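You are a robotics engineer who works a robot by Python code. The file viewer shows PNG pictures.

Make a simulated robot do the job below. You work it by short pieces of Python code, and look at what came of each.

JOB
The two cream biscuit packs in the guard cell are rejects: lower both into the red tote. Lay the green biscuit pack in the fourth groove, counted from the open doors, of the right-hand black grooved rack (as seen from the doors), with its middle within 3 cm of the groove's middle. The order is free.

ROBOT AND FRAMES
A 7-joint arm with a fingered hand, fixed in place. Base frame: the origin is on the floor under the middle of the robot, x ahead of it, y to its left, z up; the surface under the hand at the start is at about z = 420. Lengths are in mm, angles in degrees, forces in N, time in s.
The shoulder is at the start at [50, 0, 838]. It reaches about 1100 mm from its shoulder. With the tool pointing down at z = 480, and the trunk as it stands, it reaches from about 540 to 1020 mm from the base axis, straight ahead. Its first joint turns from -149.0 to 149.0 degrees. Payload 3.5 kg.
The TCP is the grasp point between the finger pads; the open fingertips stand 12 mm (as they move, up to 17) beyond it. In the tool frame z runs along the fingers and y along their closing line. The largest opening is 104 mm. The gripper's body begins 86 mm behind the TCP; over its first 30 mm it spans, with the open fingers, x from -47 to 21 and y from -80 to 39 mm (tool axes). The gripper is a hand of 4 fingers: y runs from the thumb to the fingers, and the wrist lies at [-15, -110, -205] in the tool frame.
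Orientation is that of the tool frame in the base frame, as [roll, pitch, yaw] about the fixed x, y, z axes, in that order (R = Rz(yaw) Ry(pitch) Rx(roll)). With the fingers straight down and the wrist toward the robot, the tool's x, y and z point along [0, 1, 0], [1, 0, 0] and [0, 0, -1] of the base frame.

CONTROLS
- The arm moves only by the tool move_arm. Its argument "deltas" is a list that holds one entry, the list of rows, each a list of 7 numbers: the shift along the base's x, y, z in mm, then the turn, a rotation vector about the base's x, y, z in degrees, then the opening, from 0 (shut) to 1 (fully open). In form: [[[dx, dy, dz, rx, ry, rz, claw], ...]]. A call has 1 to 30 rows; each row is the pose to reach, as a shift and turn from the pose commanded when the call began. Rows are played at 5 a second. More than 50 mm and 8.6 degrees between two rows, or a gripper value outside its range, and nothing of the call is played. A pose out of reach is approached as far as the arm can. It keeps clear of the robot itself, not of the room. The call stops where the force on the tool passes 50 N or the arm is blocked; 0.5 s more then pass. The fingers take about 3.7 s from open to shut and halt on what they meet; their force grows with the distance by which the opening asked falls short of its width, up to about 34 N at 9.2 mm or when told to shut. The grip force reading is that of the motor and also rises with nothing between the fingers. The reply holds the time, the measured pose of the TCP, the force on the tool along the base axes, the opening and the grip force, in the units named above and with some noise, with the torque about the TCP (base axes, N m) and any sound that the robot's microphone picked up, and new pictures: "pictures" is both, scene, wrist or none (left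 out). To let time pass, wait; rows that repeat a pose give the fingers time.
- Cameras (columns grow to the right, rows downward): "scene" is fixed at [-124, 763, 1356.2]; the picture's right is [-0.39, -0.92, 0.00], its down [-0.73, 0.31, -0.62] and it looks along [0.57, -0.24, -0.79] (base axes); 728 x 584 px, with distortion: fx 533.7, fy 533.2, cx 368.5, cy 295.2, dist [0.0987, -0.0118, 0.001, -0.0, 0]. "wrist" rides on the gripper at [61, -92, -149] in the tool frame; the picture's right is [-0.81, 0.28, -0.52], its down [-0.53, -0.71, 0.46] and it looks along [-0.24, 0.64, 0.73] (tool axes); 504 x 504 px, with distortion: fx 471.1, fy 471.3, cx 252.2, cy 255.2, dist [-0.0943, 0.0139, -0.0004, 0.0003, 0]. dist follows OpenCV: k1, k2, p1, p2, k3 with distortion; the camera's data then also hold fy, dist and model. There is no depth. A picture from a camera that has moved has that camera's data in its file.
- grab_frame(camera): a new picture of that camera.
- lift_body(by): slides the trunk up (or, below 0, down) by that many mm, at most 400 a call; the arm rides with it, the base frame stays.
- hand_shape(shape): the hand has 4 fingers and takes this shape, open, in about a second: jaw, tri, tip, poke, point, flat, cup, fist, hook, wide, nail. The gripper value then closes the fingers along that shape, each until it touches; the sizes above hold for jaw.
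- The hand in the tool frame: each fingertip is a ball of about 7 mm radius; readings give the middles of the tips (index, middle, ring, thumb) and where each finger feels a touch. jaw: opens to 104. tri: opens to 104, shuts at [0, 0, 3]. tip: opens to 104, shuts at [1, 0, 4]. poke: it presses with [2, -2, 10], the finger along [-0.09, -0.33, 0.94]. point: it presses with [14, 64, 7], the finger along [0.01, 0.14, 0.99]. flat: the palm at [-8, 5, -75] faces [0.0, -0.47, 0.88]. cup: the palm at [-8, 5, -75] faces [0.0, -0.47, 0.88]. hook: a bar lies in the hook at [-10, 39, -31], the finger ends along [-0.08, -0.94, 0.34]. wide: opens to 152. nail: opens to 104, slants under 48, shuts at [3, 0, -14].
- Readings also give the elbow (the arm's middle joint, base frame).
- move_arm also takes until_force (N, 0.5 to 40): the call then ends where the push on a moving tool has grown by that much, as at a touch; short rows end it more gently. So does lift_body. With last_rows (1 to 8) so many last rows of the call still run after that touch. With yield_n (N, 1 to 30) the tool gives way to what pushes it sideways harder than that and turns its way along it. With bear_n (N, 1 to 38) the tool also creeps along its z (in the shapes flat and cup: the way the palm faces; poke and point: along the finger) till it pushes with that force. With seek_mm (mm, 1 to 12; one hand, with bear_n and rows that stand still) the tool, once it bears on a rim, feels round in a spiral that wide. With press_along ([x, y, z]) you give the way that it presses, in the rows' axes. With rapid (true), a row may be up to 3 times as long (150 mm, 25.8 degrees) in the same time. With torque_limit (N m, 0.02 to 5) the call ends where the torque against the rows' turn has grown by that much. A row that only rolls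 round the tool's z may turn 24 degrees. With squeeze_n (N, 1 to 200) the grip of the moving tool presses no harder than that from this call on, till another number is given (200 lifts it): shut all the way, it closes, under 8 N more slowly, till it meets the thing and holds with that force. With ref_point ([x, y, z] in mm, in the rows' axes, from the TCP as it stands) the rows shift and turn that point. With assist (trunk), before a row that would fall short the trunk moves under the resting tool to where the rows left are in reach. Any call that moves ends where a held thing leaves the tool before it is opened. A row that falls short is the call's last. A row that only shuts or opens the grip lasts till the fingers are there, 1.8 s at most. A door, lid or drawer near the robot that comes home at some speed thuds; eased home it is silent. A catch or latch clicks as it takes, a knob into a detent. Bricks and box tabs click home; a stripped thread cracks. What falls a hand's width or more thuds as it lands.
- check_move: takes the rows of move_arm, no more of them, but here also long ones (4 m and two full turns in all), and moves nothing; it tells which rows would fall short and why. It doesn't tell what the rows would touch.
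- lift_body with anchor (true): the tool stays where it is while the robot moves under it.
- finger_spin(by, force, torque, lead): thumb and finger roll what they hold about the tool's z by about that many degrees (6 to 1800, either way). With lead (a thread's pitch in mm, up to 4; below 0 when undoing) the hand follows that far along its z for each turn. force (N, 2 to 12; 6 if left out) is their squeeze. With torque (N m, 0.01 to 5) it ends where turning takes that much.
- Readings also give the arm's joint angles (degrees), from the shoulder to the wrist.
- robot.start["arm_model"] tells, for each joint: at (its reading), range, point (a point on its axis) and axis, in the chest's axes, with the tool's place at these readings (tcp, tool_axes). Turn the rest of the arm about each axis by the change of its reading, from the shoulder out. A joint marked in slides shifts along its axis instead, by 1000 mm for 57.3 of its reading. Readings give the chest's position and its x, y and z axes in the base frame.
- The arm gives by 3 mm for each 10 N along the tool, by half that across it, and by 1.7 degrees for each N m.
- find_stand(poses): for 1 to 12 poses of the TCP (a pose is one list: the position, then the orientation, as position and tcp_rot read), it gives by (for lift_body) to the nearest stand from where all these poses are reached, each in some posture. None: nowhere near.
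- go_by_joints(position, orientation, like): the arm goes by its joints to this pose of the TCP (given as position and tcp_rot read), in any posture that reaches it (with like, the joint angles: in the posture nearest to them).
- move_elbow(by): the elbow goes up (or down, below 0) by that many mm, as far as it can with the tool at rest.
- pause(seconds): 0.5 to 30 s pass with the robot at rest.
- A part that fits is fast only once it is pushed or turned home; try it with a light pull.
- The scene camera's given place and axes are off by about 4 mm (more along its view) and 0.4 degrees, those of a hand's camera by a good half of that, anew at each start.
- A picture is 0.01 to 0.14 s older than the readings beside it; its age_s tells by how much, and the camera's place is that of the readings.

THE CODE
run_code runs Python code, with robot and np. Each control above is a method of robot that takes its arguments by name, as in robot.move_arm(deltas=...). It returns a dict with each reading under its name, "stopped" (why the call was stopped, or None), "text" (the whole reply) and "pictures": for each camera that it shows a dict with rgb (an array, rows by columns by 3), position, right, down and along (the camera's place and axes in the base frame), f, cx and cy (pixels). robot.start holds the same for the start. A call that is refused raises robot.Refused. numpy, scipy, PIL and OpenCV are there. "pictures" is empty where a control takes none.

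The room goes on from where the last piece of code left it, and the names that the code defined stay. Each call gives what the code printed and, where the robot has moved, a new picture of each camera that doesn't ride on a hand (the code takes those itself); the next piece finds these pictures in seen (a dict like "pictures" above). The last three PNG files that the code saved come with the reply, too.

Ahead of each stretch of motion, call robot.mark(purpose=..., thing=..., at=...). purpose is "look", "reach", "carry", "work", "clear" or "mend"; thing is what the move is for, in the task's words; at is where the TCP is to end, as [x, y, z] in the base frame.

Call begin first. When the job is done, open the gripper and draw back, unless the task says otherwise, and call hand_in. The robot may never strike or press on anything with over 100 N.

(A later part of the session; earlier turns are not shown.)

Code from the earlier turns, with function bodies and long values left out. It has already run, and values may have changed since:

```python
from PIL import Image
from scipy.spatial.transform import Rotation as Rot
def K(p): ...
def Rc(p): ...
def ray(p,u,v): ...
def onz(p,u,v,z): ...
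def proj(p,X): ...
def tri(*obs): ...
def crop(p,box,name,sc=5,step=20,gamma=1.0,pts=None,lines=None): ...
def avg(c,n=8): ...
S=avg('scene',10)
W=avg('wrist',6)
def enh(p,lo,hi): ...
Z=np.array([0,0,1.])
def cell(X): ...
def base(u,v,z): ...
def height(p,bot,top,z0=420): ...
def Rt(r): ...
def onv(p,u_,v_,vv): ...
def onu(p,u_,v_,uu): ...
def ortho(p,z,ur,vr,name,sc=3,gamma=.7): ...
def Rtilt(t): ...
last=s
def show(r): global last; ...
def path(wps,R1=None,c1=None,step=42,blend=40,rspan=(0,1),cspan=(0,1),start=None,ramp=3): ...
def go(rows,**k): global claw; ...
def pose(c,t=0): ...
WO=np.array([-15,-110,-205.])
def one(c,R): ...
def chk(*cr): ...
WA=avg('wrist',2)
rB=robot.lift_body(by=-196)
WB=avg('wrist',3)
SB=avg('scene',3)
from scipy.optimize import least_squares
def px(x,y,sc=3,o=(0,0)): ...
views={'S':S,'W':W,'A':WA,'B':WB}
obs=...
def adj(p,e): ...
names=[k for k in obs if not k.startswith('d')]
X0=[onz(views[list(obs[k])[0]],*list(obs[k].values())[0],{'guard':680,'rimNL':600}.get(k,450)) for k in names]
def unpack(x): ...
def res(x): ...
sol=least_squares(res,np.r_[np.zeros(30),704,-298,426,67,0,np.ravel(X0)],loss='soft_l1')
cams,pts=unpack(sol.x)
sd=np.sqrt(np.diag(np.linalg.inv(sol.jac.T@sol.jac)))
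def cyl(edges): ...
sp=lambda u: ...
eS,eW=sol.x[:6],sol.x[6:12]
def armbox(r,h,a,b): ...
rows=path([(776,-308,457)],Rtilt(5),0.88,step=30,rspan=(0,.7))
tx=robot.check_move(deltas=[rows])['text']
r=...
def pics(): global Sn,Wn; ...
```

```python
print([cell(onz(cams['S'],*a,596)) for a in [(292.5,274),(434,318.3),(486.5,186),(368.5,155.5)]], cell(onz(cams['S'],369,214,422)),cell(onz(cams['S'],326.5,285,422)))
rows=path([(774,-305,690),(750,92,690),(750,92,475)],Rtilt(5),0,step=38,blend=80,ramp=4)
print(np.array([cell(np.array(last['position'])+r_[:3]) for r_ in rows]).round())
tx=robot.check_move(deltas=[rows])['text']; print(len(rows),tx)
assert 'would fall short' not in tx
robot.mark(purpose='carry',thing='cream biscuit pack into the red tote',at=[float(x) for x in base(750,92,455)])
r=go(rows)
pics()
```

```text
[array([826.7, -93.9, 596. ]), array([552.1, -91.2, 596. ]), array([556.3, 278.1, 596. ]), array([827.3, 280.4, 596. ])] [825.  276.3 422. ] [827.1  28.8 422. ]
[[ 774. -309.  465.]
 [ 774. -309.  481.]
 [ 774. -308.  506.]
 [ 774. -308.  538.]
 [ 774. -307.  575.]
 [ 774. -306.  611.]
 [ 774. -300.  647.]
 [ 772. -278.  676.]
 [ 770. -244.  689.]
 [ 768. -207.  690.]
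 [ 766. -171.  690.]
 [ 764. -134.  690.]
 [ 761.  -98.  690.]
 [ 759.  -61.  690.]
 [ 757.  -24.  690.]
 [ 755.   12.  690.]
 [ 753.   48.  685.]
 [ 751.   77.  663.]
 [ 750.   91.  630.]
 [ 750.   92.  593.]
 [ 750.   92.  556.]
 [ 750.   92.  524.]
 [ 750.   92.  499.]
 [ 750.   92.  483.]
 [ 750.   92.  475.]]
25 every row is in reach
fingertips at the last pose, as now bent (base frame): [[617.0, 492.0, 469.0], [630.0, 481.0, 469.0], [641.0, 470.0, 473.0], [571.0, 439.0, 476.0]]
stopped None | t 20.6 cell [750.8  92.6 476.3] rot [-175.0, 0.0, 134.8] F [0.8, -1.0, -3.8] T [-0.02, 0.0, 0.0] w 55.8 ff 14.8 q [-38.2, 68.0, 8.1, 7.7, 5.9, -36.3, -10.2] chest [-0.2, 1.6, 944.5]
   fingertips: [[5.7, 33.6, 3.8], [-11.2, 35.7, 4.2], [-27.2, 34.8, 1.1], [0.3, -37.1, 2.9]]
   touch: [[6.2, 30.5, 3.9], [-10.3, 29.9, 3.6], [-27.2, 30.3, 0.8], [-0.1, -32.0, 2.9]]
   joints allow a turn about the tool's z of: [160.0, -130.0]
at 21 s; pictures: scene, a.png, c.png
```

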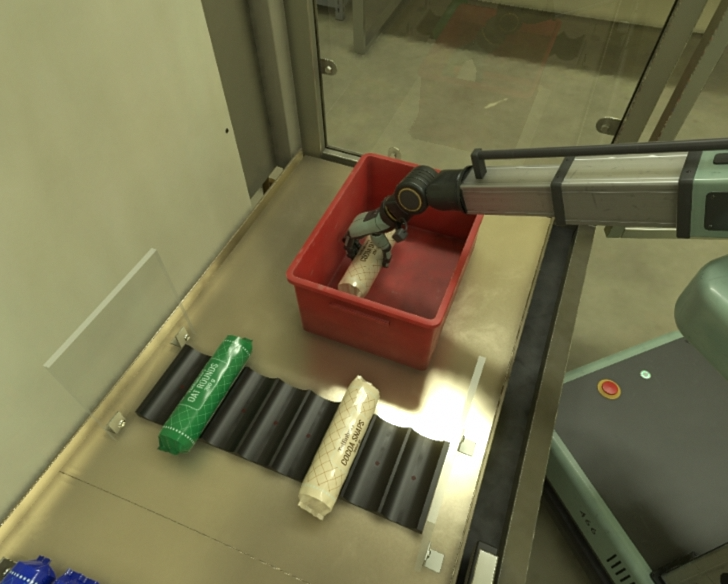

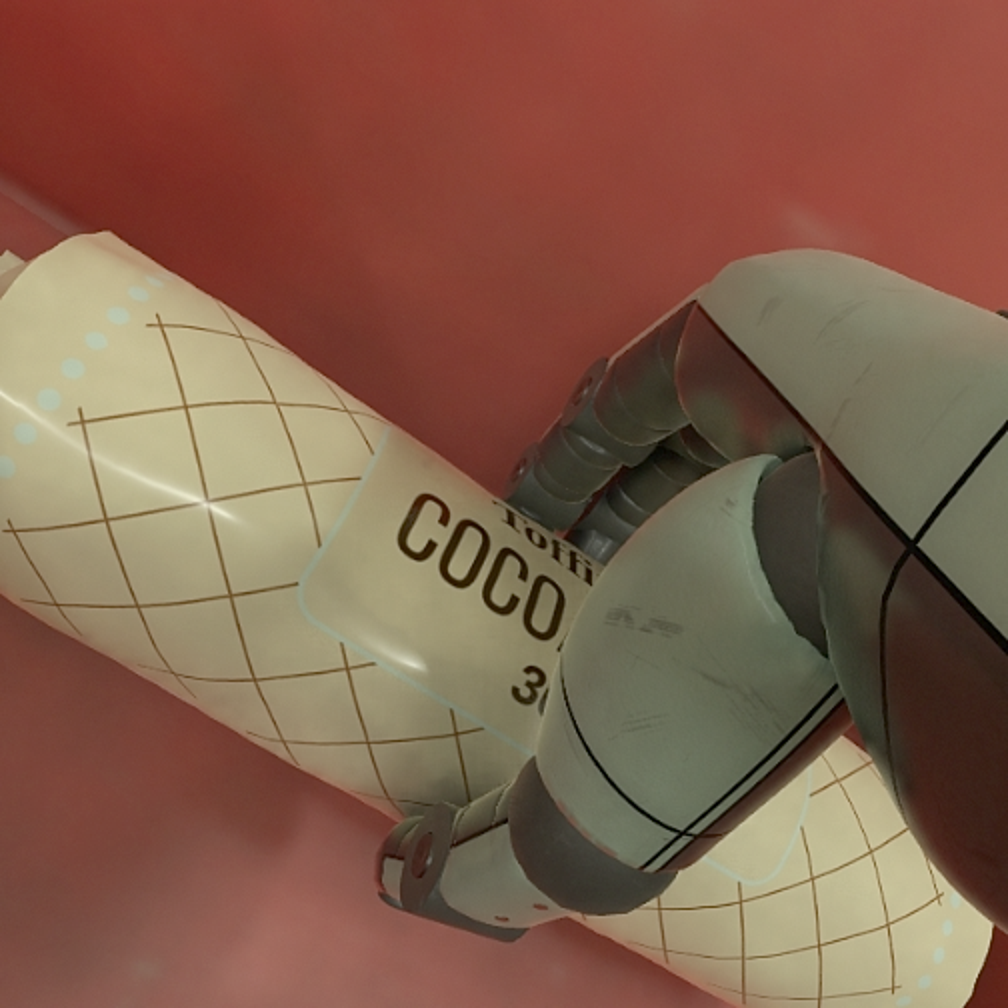

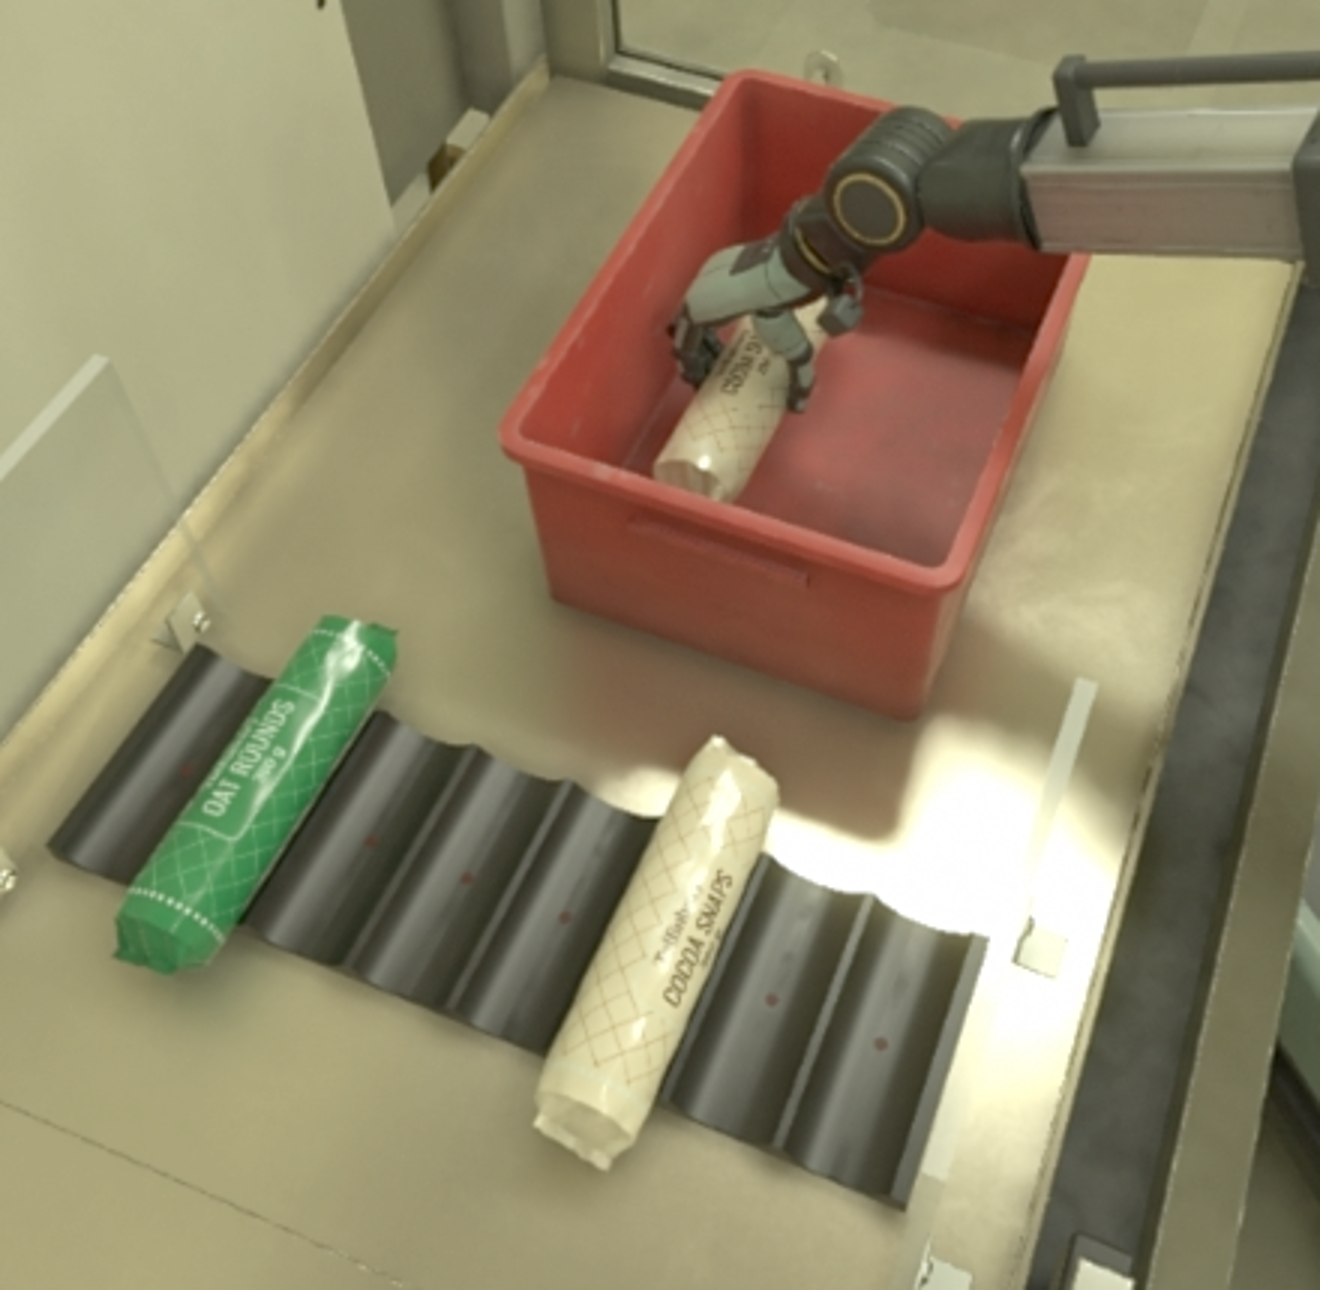

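```python
robot.mark(purpose='carry',thing='cream biscuit pack into the red tote',at=[float(x) for x in base(750,92,455)])
r=go([[0,0,-d,0,0,0,0] for d in (5,10,14,17,20,23,26,29)],until_force=3)
```

```text
stopped stopped in row 8: the force on the tool changed by as much as was asked; the commanded pose now lies on the row's line, as far along as the tool got | t 22.6 cell [750.8  92.2 455.2] rot [-175.0, 0.0, 134.8] F [-0.8, -0.6, -1.7] T [0.01, -0.01, 0.0] w 55.8 ff 14.7 q [-38.2, 66.4, 8.3, 8.0, 6.1, -34.7, -10.5] chest [-0.3, 1.6, 944.4]
   fingertips: [[5.7, 33.6, 3.8], [-11.9, 33.2, 4.3], [-27.2, 34.8, 1.1], [0.3, -37.1, 2.9]]
   touch: [[6.2, 30.1, 4.5], [-10.8, 30.0, 2.6], [-26.6, 29.8, 0.0], [0.3, -32.0, 3.6]]
   joints allow a turn about the tool's z of: [150.0, -120.0]
   stopped in row 8: the force on the tool changed by as much as was asked; the commanded pose now lies on the row's line, as far along as the tool got
at 23 s; pictures: scene
```

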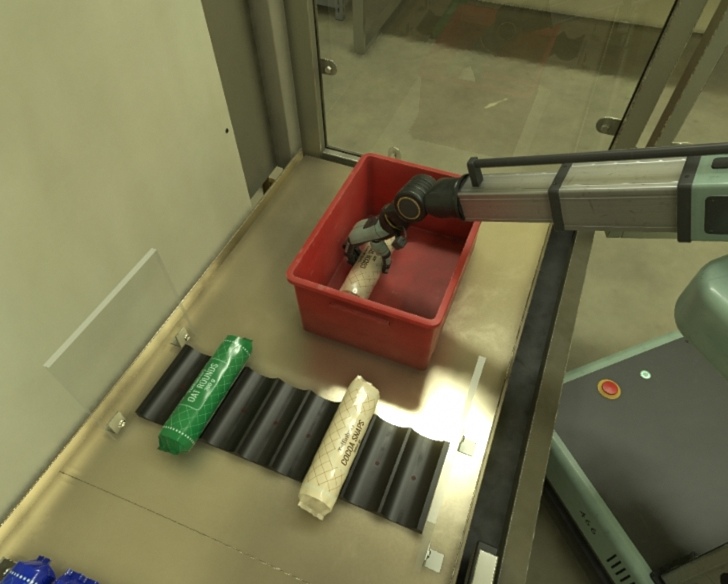

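```python
def clearance(c,R,zs=944.5):
    w=base(*c)+R@WO; shd=np.array([50.3,.8,zs+.6]); Ln=np.linalg.norm(shd-w); d=(shd-w)/Ln
    e1=np.cross(d,Z); e1/=np.linalg.norm(e1); e2=np.cross(e1,d)
    G=np.array([base(u,v,680) for u in (451,461) for v in np.linspace(-435,-188,250)])-w
    q=np.stack([G@d,G@e1,G@e2],1); col=100+(Ln-400)/2-4
    def box(a,b,hw,hh): return np.linalg.norm(np.maximum(np.abs(q-[(a+b)/2,0,0])-[(b-a)/2,hw,hh],0),axis=1).min()
    return round(min(box(-40,40,42,42),box(40,100,33,33),box(100,col,28,31),box(col-5,col+18,36,39),box(col,500,32,35)),1),'pitch',round(np.degrees(np.arcsin(d[2])),1),'len',round(Ln)
for t in (12,15,18,20,22): print('C3',t,clearance((643,-308,462),Rtilt(t)))
for t in (5,8,10,12,15): print('G4',t,clearance((709,-308,458),Rtilt(t)))
for t in (0,3,5): print('G7',t,clearance((910,-308,457),Rtilt(t)))
robot.mark(purpose='clear',thing='cream biscuit pack in the red tote',at=[float(x) for x in base(750,92,455)])
r=go([[0,0,0,0,0,0,.76]])
rows=path([(748,92,665),(660,-308,665),(655,-308,520)],Rtilt(18),0.88,step=45,blend=80,rspan=(.2,.8),cspan=(.25,.6))
print(np.array([cell(np.array(last['position'])+r_[:3]) for r_ in rows]).round())
tx=robot.check_move(deltas=[rows])['text']; print(len(rows),tx)
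assert 'would fall short' not in tx and r['width']>70
robot.mark(purpose='reach',thing='cream biscuit pack in the third groove',at=[float(x) for x in base(643,-308,461)])
r=go(rows)
pics()
```

```text
C3 12 (np.float64(16.3), 'pitch', np.float64(22.3), 'len', 685)
C3 15 (np.float64(25.6), 'pitch', np.float64(21.7), 'len', 693)
C3 18 (np.float64(31.6), 'pitch', np.float64(21.2), 'len', 701)
C3 20 (np.float64(35.2), 'pitch', np.float64(20.9), 'len', 707)
C3 22 (np.float64(38.6), 'pitch', np.float64(20.7), 'len', 714)
G4 5 (np.float64(22.9), 'pitch', np.float64(22.3), 'len', 721)
G4 8 (np.float64(29.9), 'pitch', np.float64(21.7), 'len', 729)
G4 10 (np.float64(34.3), 'pitch', np.float64(21.3), 'len', 734)
G4 12 (np.float64(38.4), 'pitch', np.float64(20.9), 'len', 739)
G4 15 (np.float64(44.1), 'pitch', np.float64(20.4), 'len', 748)
G7 0 (np.float64(57.4), 'pitch', np.float64(18.8), 'len', 878)
G7 3 (np.float64(62.9), 'pitch', np.float64(18.3), 'len', 886)
G7 5 (np.float64(66.3), 'pitch', np.float64(17.9), 'len', 891)
stopped None | t 24.0 cell [751.   91.7 455.3] rot [-175.0, 0.0, 134.8] F [0.1, 0.7, -0.9] T [0.02, 0.01, -0.01] w 82.1 ff 0.1 q [-38.2, 66.4, 8.3, 8.0, 6.1, -34.7, -10.5] chest [-0.4, 1.5, 944.5]
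   mean force: [0.12, 0.02, -0.69]
   fingertips: [[6.3, 45.9, 3.9], [-11.4, 47.1, 4.0], [-27.2, 47.0, 0.7], [-0.1, -47.9, 2.6]]
   joints allow a turn about the tool's z of: [150.0, -120.0]
[[ 751.   92.  468.]
 [ 750.   92.  492.]
 [ 750.   92.  529.]
 [ 749.   92.  572.]
 [ 748.   89.  614.]
 [ 743.   67.  650.]
 [ 734.   28.  664.]
 [ 725.  -14.  665.]
 [ 716.  -56.  665.]
 [ 706.  -97.  665.]
 [ 697. -139.  665.]
 [ 688. -181.  665.]
 [ 679. -223.  665.]
 [ 669. -264.  660.]
 [ 661. -297.  634.]
 [ 658. -308.  593.]
 [ 656. -308.  557.]
 [ 655. -308.  532.]
 [ 655. -308.  520.]]
19 every row is in reach
fingertips at the last pose, as now bent (base frame): [[274.0, 715.0, 502.0], [286.0, 703.0, 502.0], [298.0, 692.0, 504.0], [215.0, 647.0, 532.0]]
stopped None | t 28.4 cell [ 654.7 -305.7  520.8] rot [-162.5, -0.2, 134.8] F [0.0, -1.0, -0.1] T [0.0, -0.02, 0.03] w 92.2 ff 0.1 q [-74.3, 73.7, 8.4, 8.1, -11.0, -56.8, 34.3] chest [-0.8, 1.8, 944.5]
   fingertips: [[6.1, 52.2, 3.5], [-11.2, 52.2, 4.0], [-28.3, 52.6, 1.1], [-0.2, -53.9, 3.3]]
   joints allow a turn about the tool's z of: [100.0, -140.0]
at 28 s; pictures: scene, a.png, c.png
```

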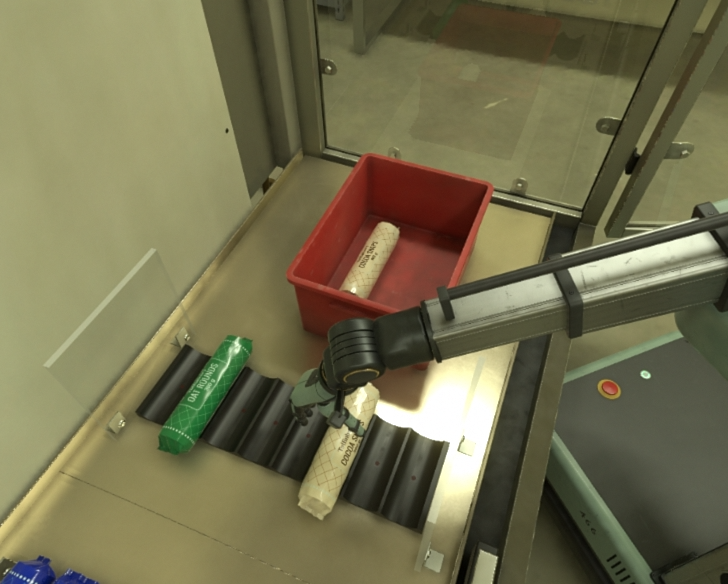

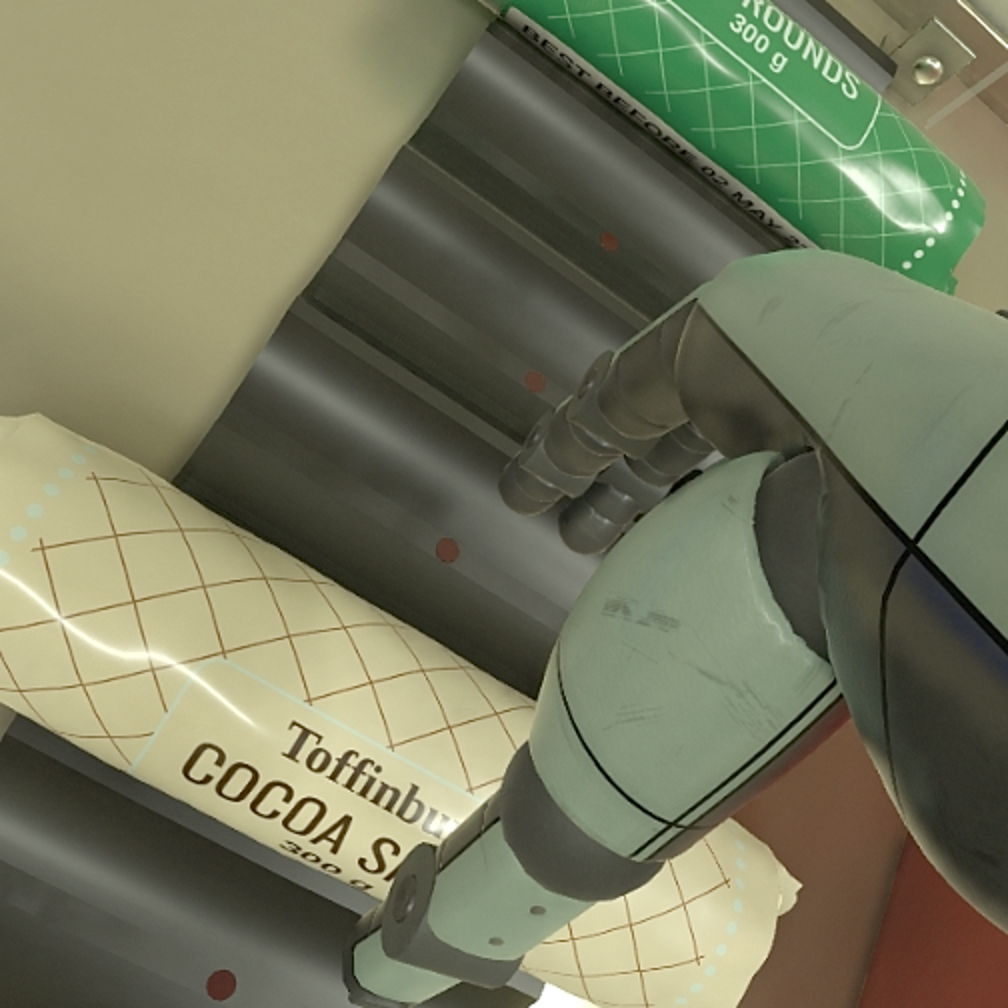

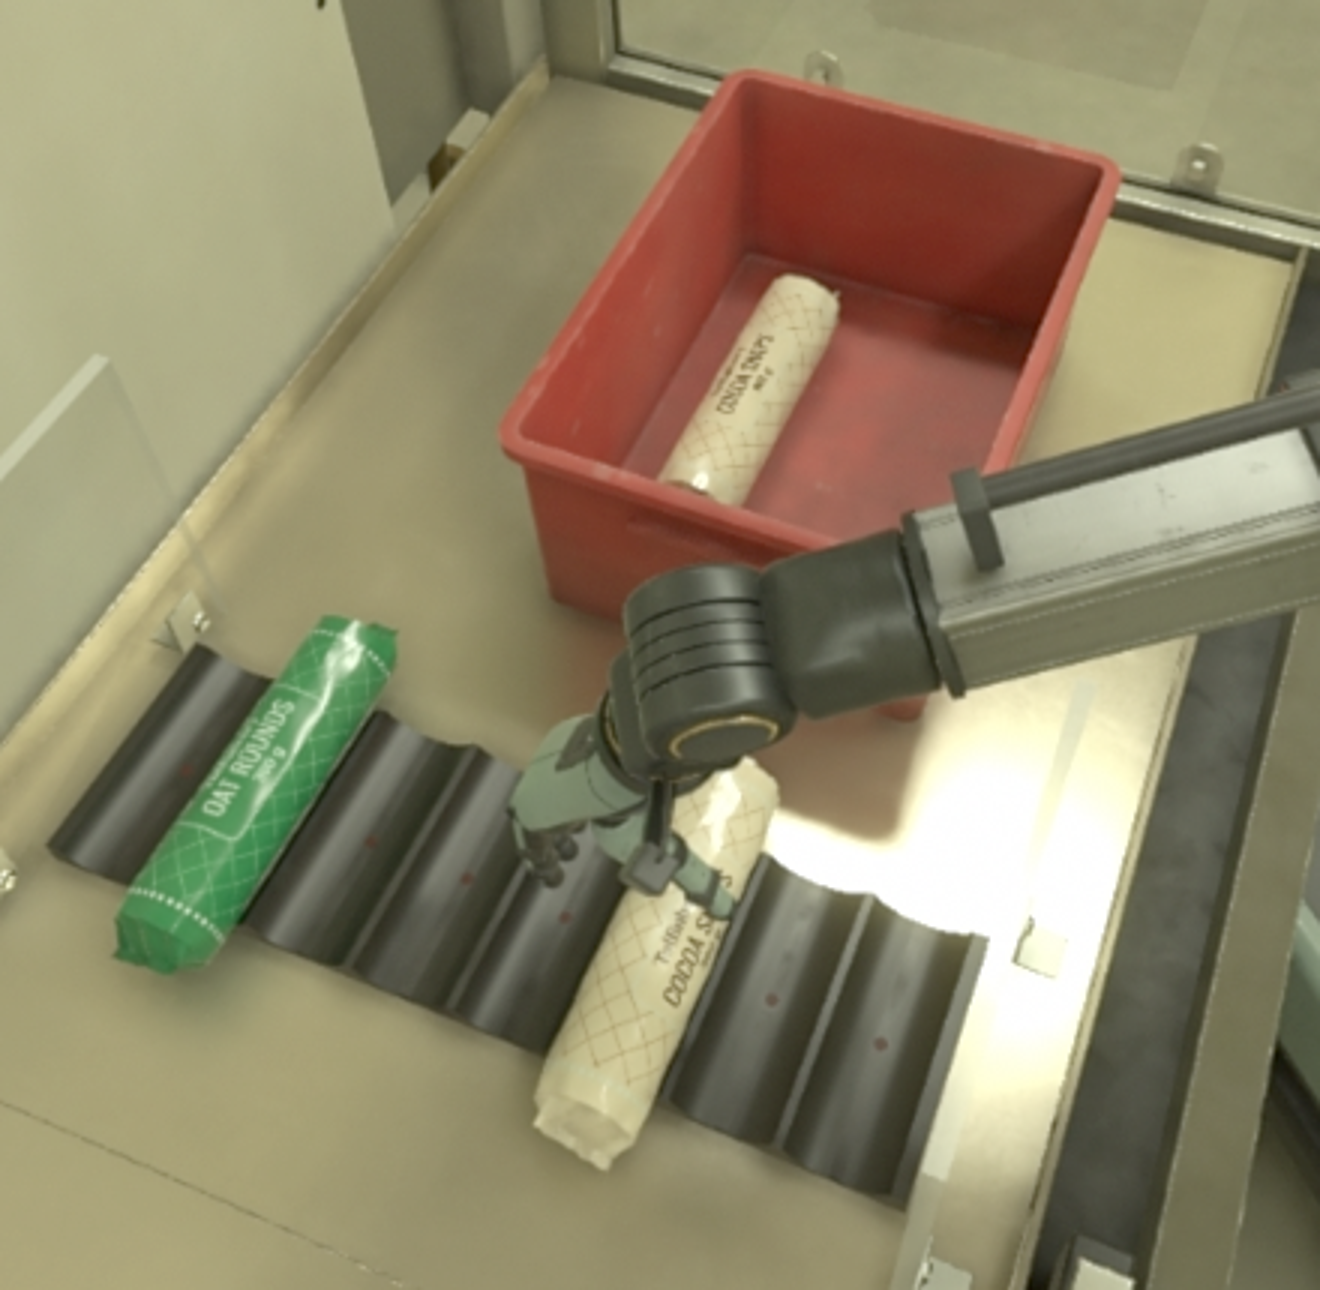

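```python
cams['C']=Wn; p2=lambda x,y:px(x,y,2)
for k,uv in {'d2':p2(221,985),'d4':p2(447,550),'d5':p2(535,382),'d6':p2(608,241)}.items(): print(k,cell(onz(Wn,*uv,424.2)),cell(pts[k]))
for k,uv in {'d4':p2(447,550),'d6':p2(608,241)}.items():
    X,e=tri((Wn,*uv),(cams['B'],*obs[k]['B']),(cams['A'],*obs[k]['A'])); print(k,cell(X),e)
print('ridge45',onu(Wn,*p2(304,292),741.7),'ridge56',onu(Wn,*p2(408,142),809.2))
print('C3',cyl([('S',sp(669.5),1),('S',sp(604.5),-1),('C',p2(300,565),1),('C',p2(480,668),1),('C',p2(200,806),-1),('C',p2(60,737),-1),('W',(20,280.5),1),('W',(20,334),-1)]))
for t in (18,19,20):
    rows=path([(642.5,-308,461.5)],Rtilt(t),0.88,step=18)
    print(t,len(rows),robot.check_move(deltas=[rows])['text'])
```

```text
d2 [ 574.4 -305.6  424.2] [ 573.  -304.8  424.2]
d4 [ 709.2 -305.8  424.2] [ 708.  -305.2  424.2]
d5 [ 776.5 -305.9  424.2] [ 775.5 -305.4  424.2]
d6 [ 843.9 -306.3  424.2] [ 843.  -305.6  424.2]
d4 [ 708.  -306.   427.1] [0.6, 0.2, 0.4]
d6 [ 843. -306.  425.] [0.6, 0.5, 0.3]
ridge45 [ 741.7 -382.3  450.7] ridge56 [ 809.2 -382.9  445.9]
C3 (array([642.5, 450.2,  31.9]), array([-0.6,  0.9, -0.6,  0.3, -0.9,  0.1,  0.9, -0.1]))
18 6 every row is in reach
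fingertips at the last pose, as now bent (base frame): [[267.0, 711.0, 440.0], [279.0, 699.0, 440.0], [292.0, 688.0, 443.0], [200.0, 636.0, 475.0]]
19 6 every row is in reach
fingertips at the last pose, as now bent (base frame): [[267.0, 711.0, 440.0], [279.0, 699.0, 440.0], [292.0, 688.0, 442.0], [201.0, 636.0, 476.0]]
20 6 every row is in reach
fingertips at the last pose, as now bent (base frame): [[267.0, 711.0, 439.0], [279.0, 699.0, 439.0], [292.0, 688.0, 441.0], [201.0, 636.0, 476.0]]
at 28 s; pictures: scene
```

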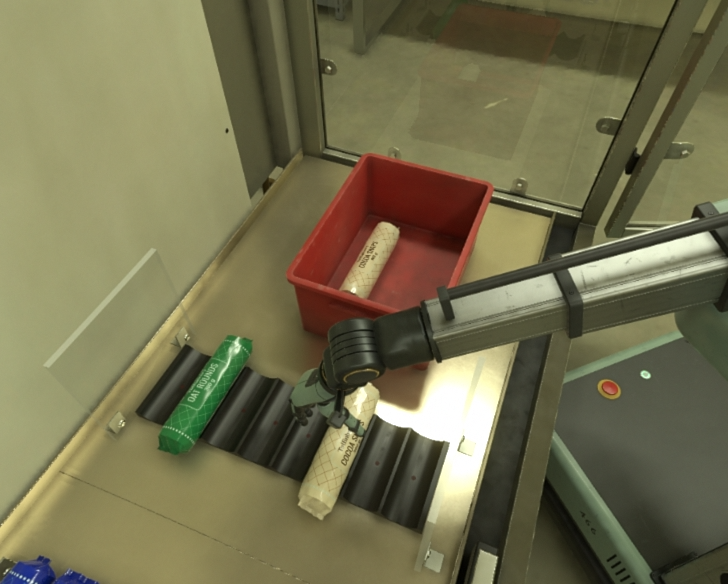

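```python
ims=[]
for k,p in [('S',cams['S']),('A',cams['A']),('B',cams['B']),('C',Wn)]:
    ortho(enh(p,0,120),440,(560,830),(-395,-285),'t.png',sc=4,gamma=.8); ims.append(np.array(Image.open('t.png')))
Image.fromarray(np.hstack(ims)).save('a.png')
import os; os.remove('t.png')
for k in 'SABC': print(k,cell(cams[k]['position']))
```

```text
S [ 451.2 -630.8 1356.6]
A [ 708.6 -359.5  934.7]
B [ 708.5 -359.   739.9]
C [ 612.4 -366.6  690.2]
at 28 s; pictures: a.png
```

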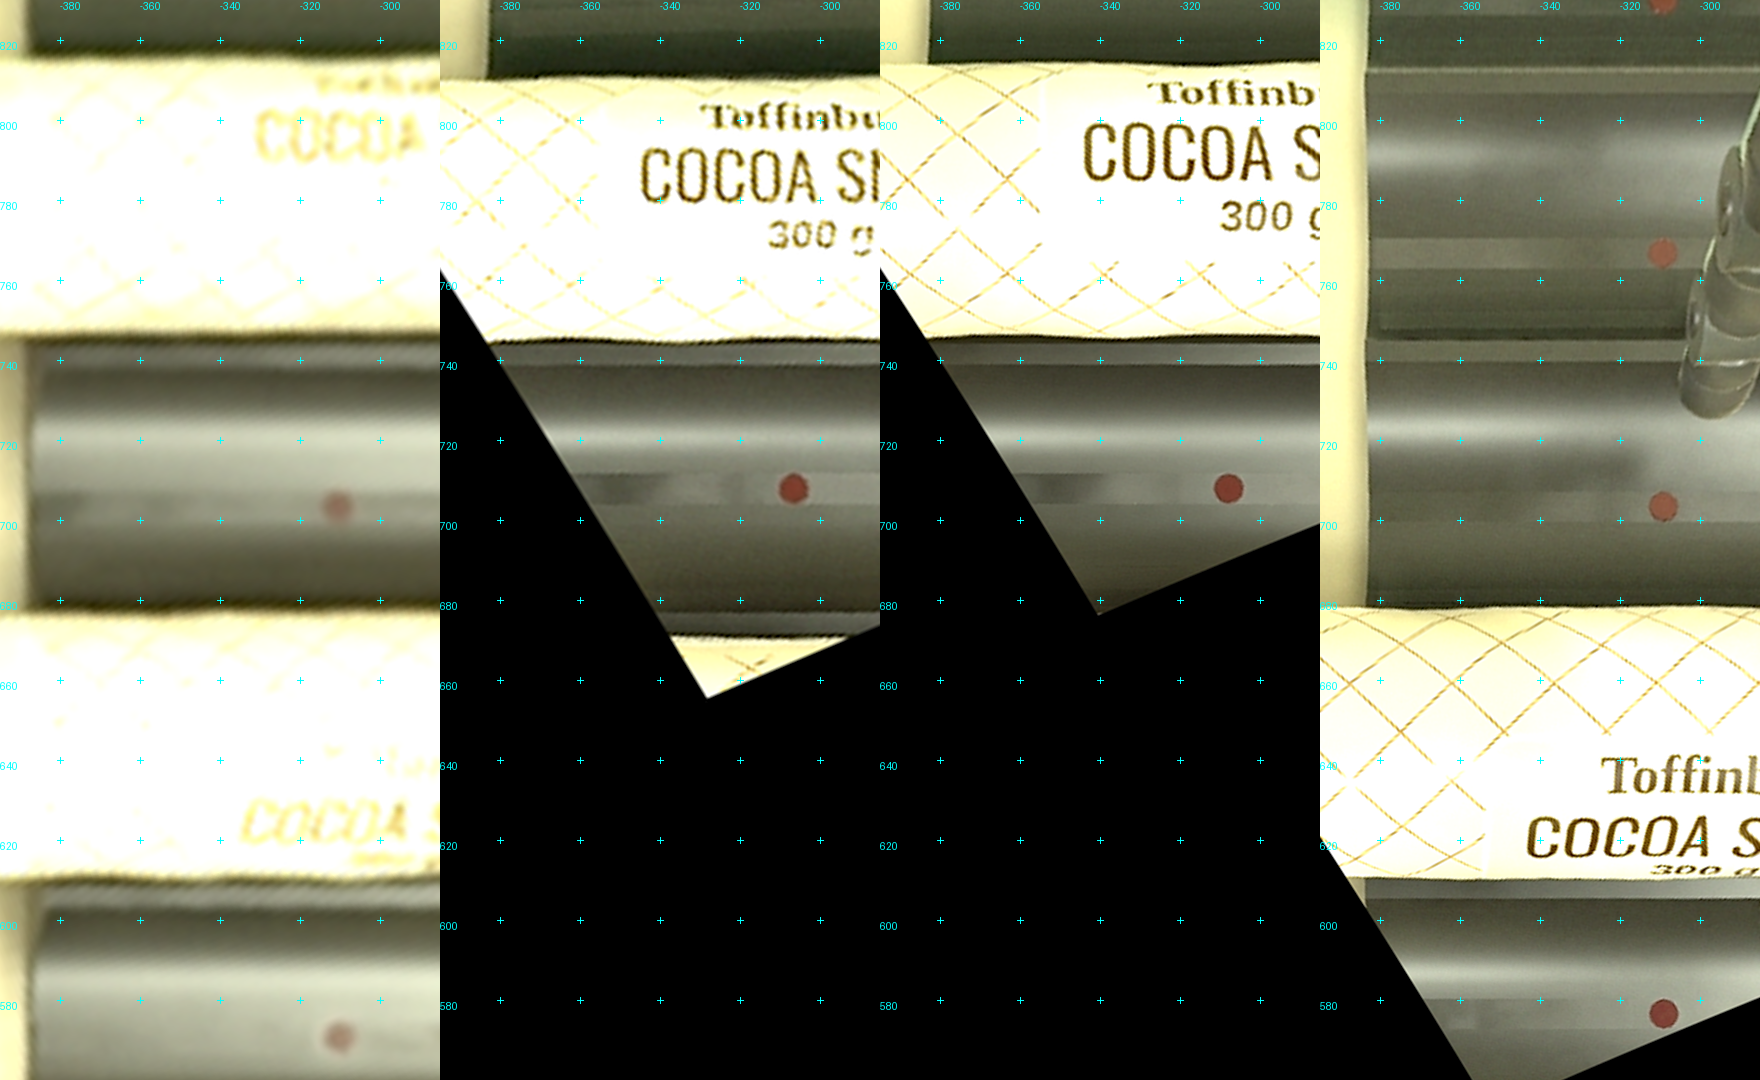

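```python
rows=path([(642.8,-307,462.3)],Rtilt(17.5),0.88,step=18)
tx=robot.check_move(deltas=[rows])['text']; print(len(rows),tx)
assert 'would fall short' not in tx
robot.mark(purpose='reach',thing='cream biscuit pack in the third groove',at=[float(x) for x in base(643,-308,462)])
r=go(rows)
if not r['stopped'] and np.linalg.norm(r['ft_force'])<4 and np.linalg.norm(cell(r['position'])-[642.8,-308,462])<4 and abs(r['position'][2]-462)<2:
    r=go([[0,0,0,0,0,0,0]],squeeze_n=15)
pics()
```

```text
6 every row is in reach
fingertips at the last pose, as now bent (base frame): [[268.0, 711.0, 442.0], [280.0, 699.0, 442.0], [293.0, 688.0, 444.0], [201.0, 635.0, 475.0]]
stopped None | t 30.1 cell [ 643.4 -308.   462.2] rot [-162.0, 0.0, 134.8] F [-0.1, 0.2, 0.7] T [0.0, -0.02, 0.0] w 92.2 ff 0.0 q [-74.9, 68.9, 8.7, 8.4, -11.8, -52.8, 36.1] chest [-0.8, 1.8, 944.5]
   fingertips: [[6.1, 52.2, 3.5], [-11.2, 52.2, 4.0], [-28.3, 52.6, 1.1], [-0.2, -53.9, 3.3]]
   joints allow a turn about the tool's z of: [100.0, -10.0]
stopped None | t 32.7 cell [ 643.7 -306.7  462.5] rot [-162.2, 0.1, 134.7] F [1.6, 2.0, 1.5] T [0.07, -0.06, 0.03] w 62.9 ff 5.2 q [-74.9, 68.9, 8.7, 8.4, -11.9, -52.7, 36.1] chest [-0.8, 1.7, 944.5]
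   mean force: [0.4, 0.61, 0.49]
   fingertips: [[6.4, 36.7, 3.7], [-10.7, 41.1, 4.1], [-27.3, 37.0, -0.5], [0.2, -36.4, 2.9]]
   touch: [[8.4, 37.3, 8.4], [-13.1, 41.9, 12.4], [-26.9, 30.6, 0.8], [-0.4, -32.3, 2.9]]
   joints allow a turn about the tool's z of: [100.0, -10.0]
at 33 s; pictures: scene, a.png, c.png
```

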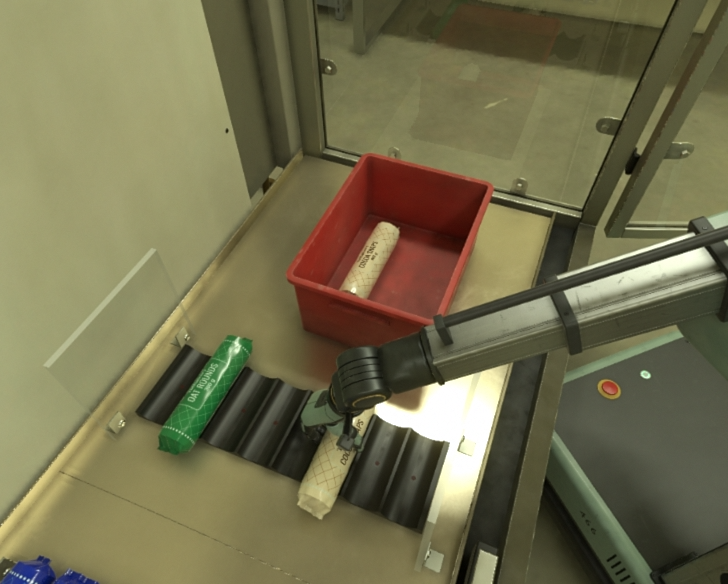

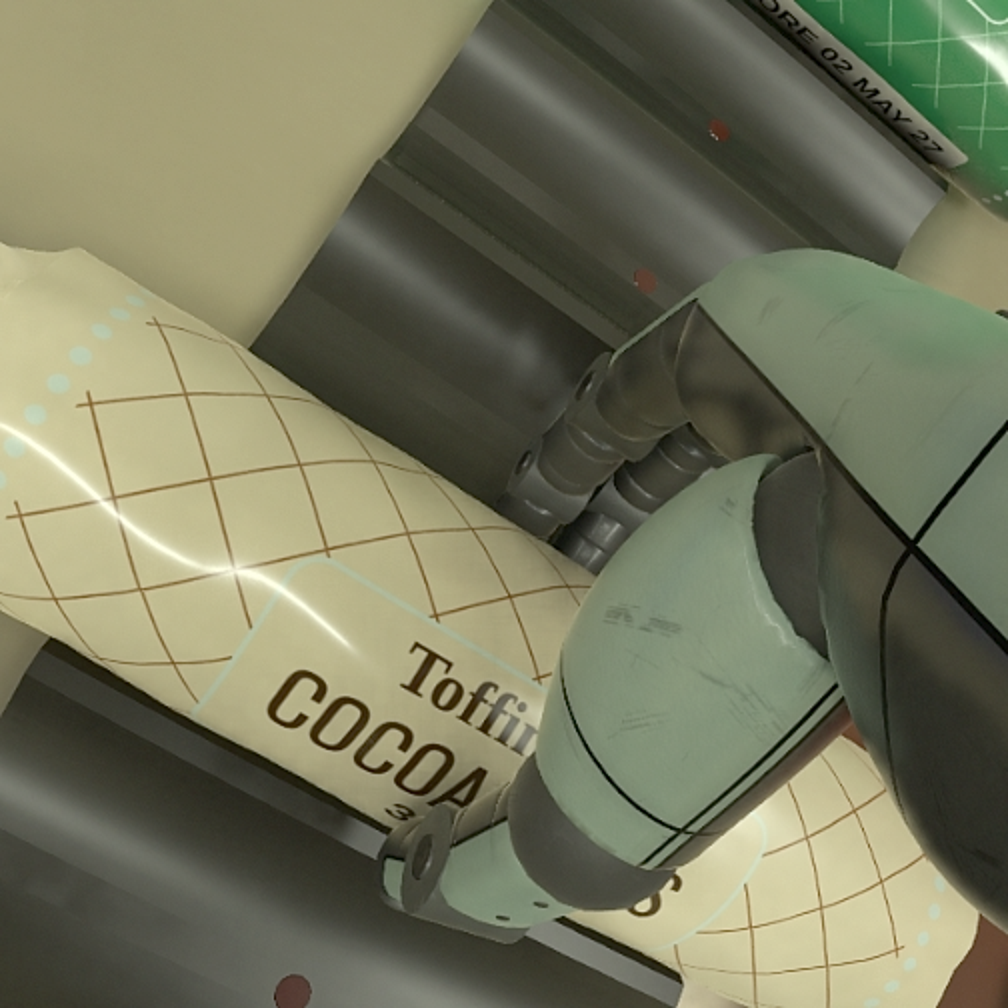

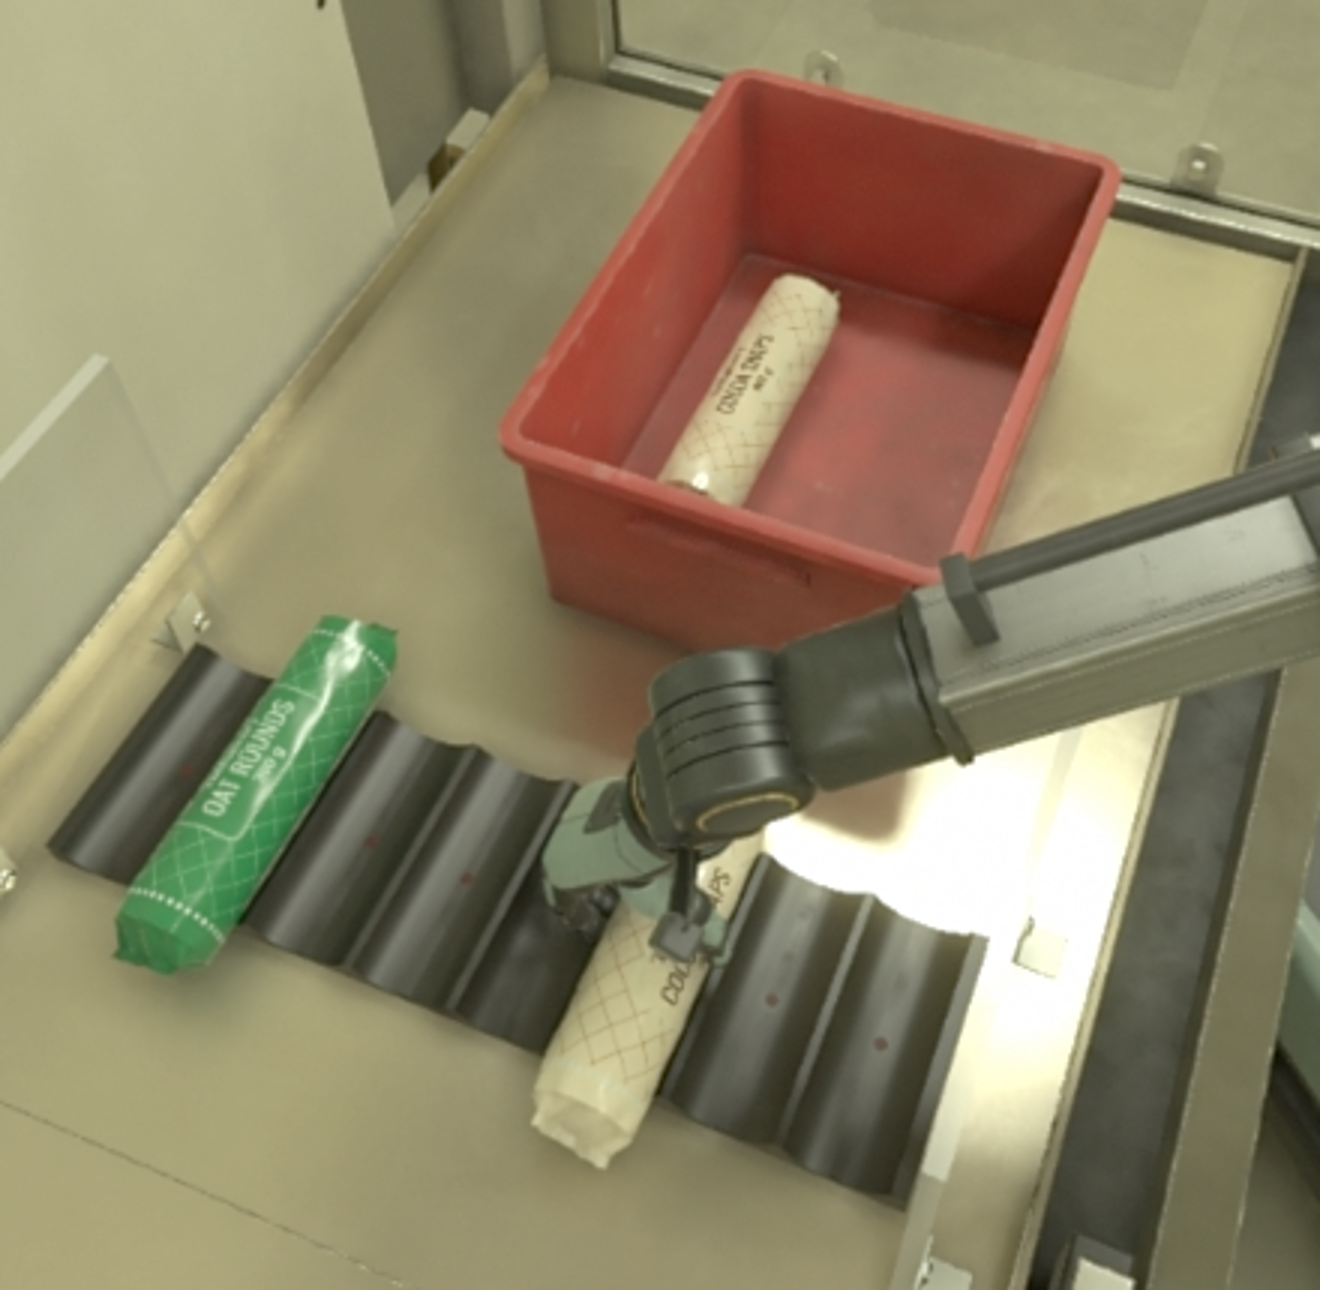

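```python
robot.mark(purpose='reach',thing='cream biscuit pack in the third groove',at=[float(x) for x in base(643,-307,465)])
r=go([[0,0,1.5,0,0,0,0],[0,0,2.8,0,0,0,0],[0,0,2.8,0,0,0,0],[0,0,2.8,0,0,0,0]],squeeze_n=15)
pics()
```

```text
stopped None | t 34.1 cell [ 643.6 -307.6  463.9] rot [-162.2, 0.1, 134.7] F [1.7, 0.0, -1.5] T [0.07, -0.01, 0.01] w 57.9 ff 12.3 q [-75.0, 69.0, 8.7, 8.4, -11.9, -52.8, 36.1] chest [-0.7, 1.9, 944.5]
   mean force: [1.91, 1.36, -1.24]
   fingertips: [[6.4, 36.7, 3.7], [-11.4, 37.5, 3.6], [-28.8, 36.7, 0.2], [1.0, -36.4, 3.1]]
   touch: [[6.9, 33.7, 6.2], [-10.4, 31.2, 3.0], [-28.5, 31.8, 1.4], [1.3, -29.2, 2.8]]
   joints allow a turn about the tool's z of: [100.0, -20.0]
at 34 s; pictures: scene, a.png, c.png
```

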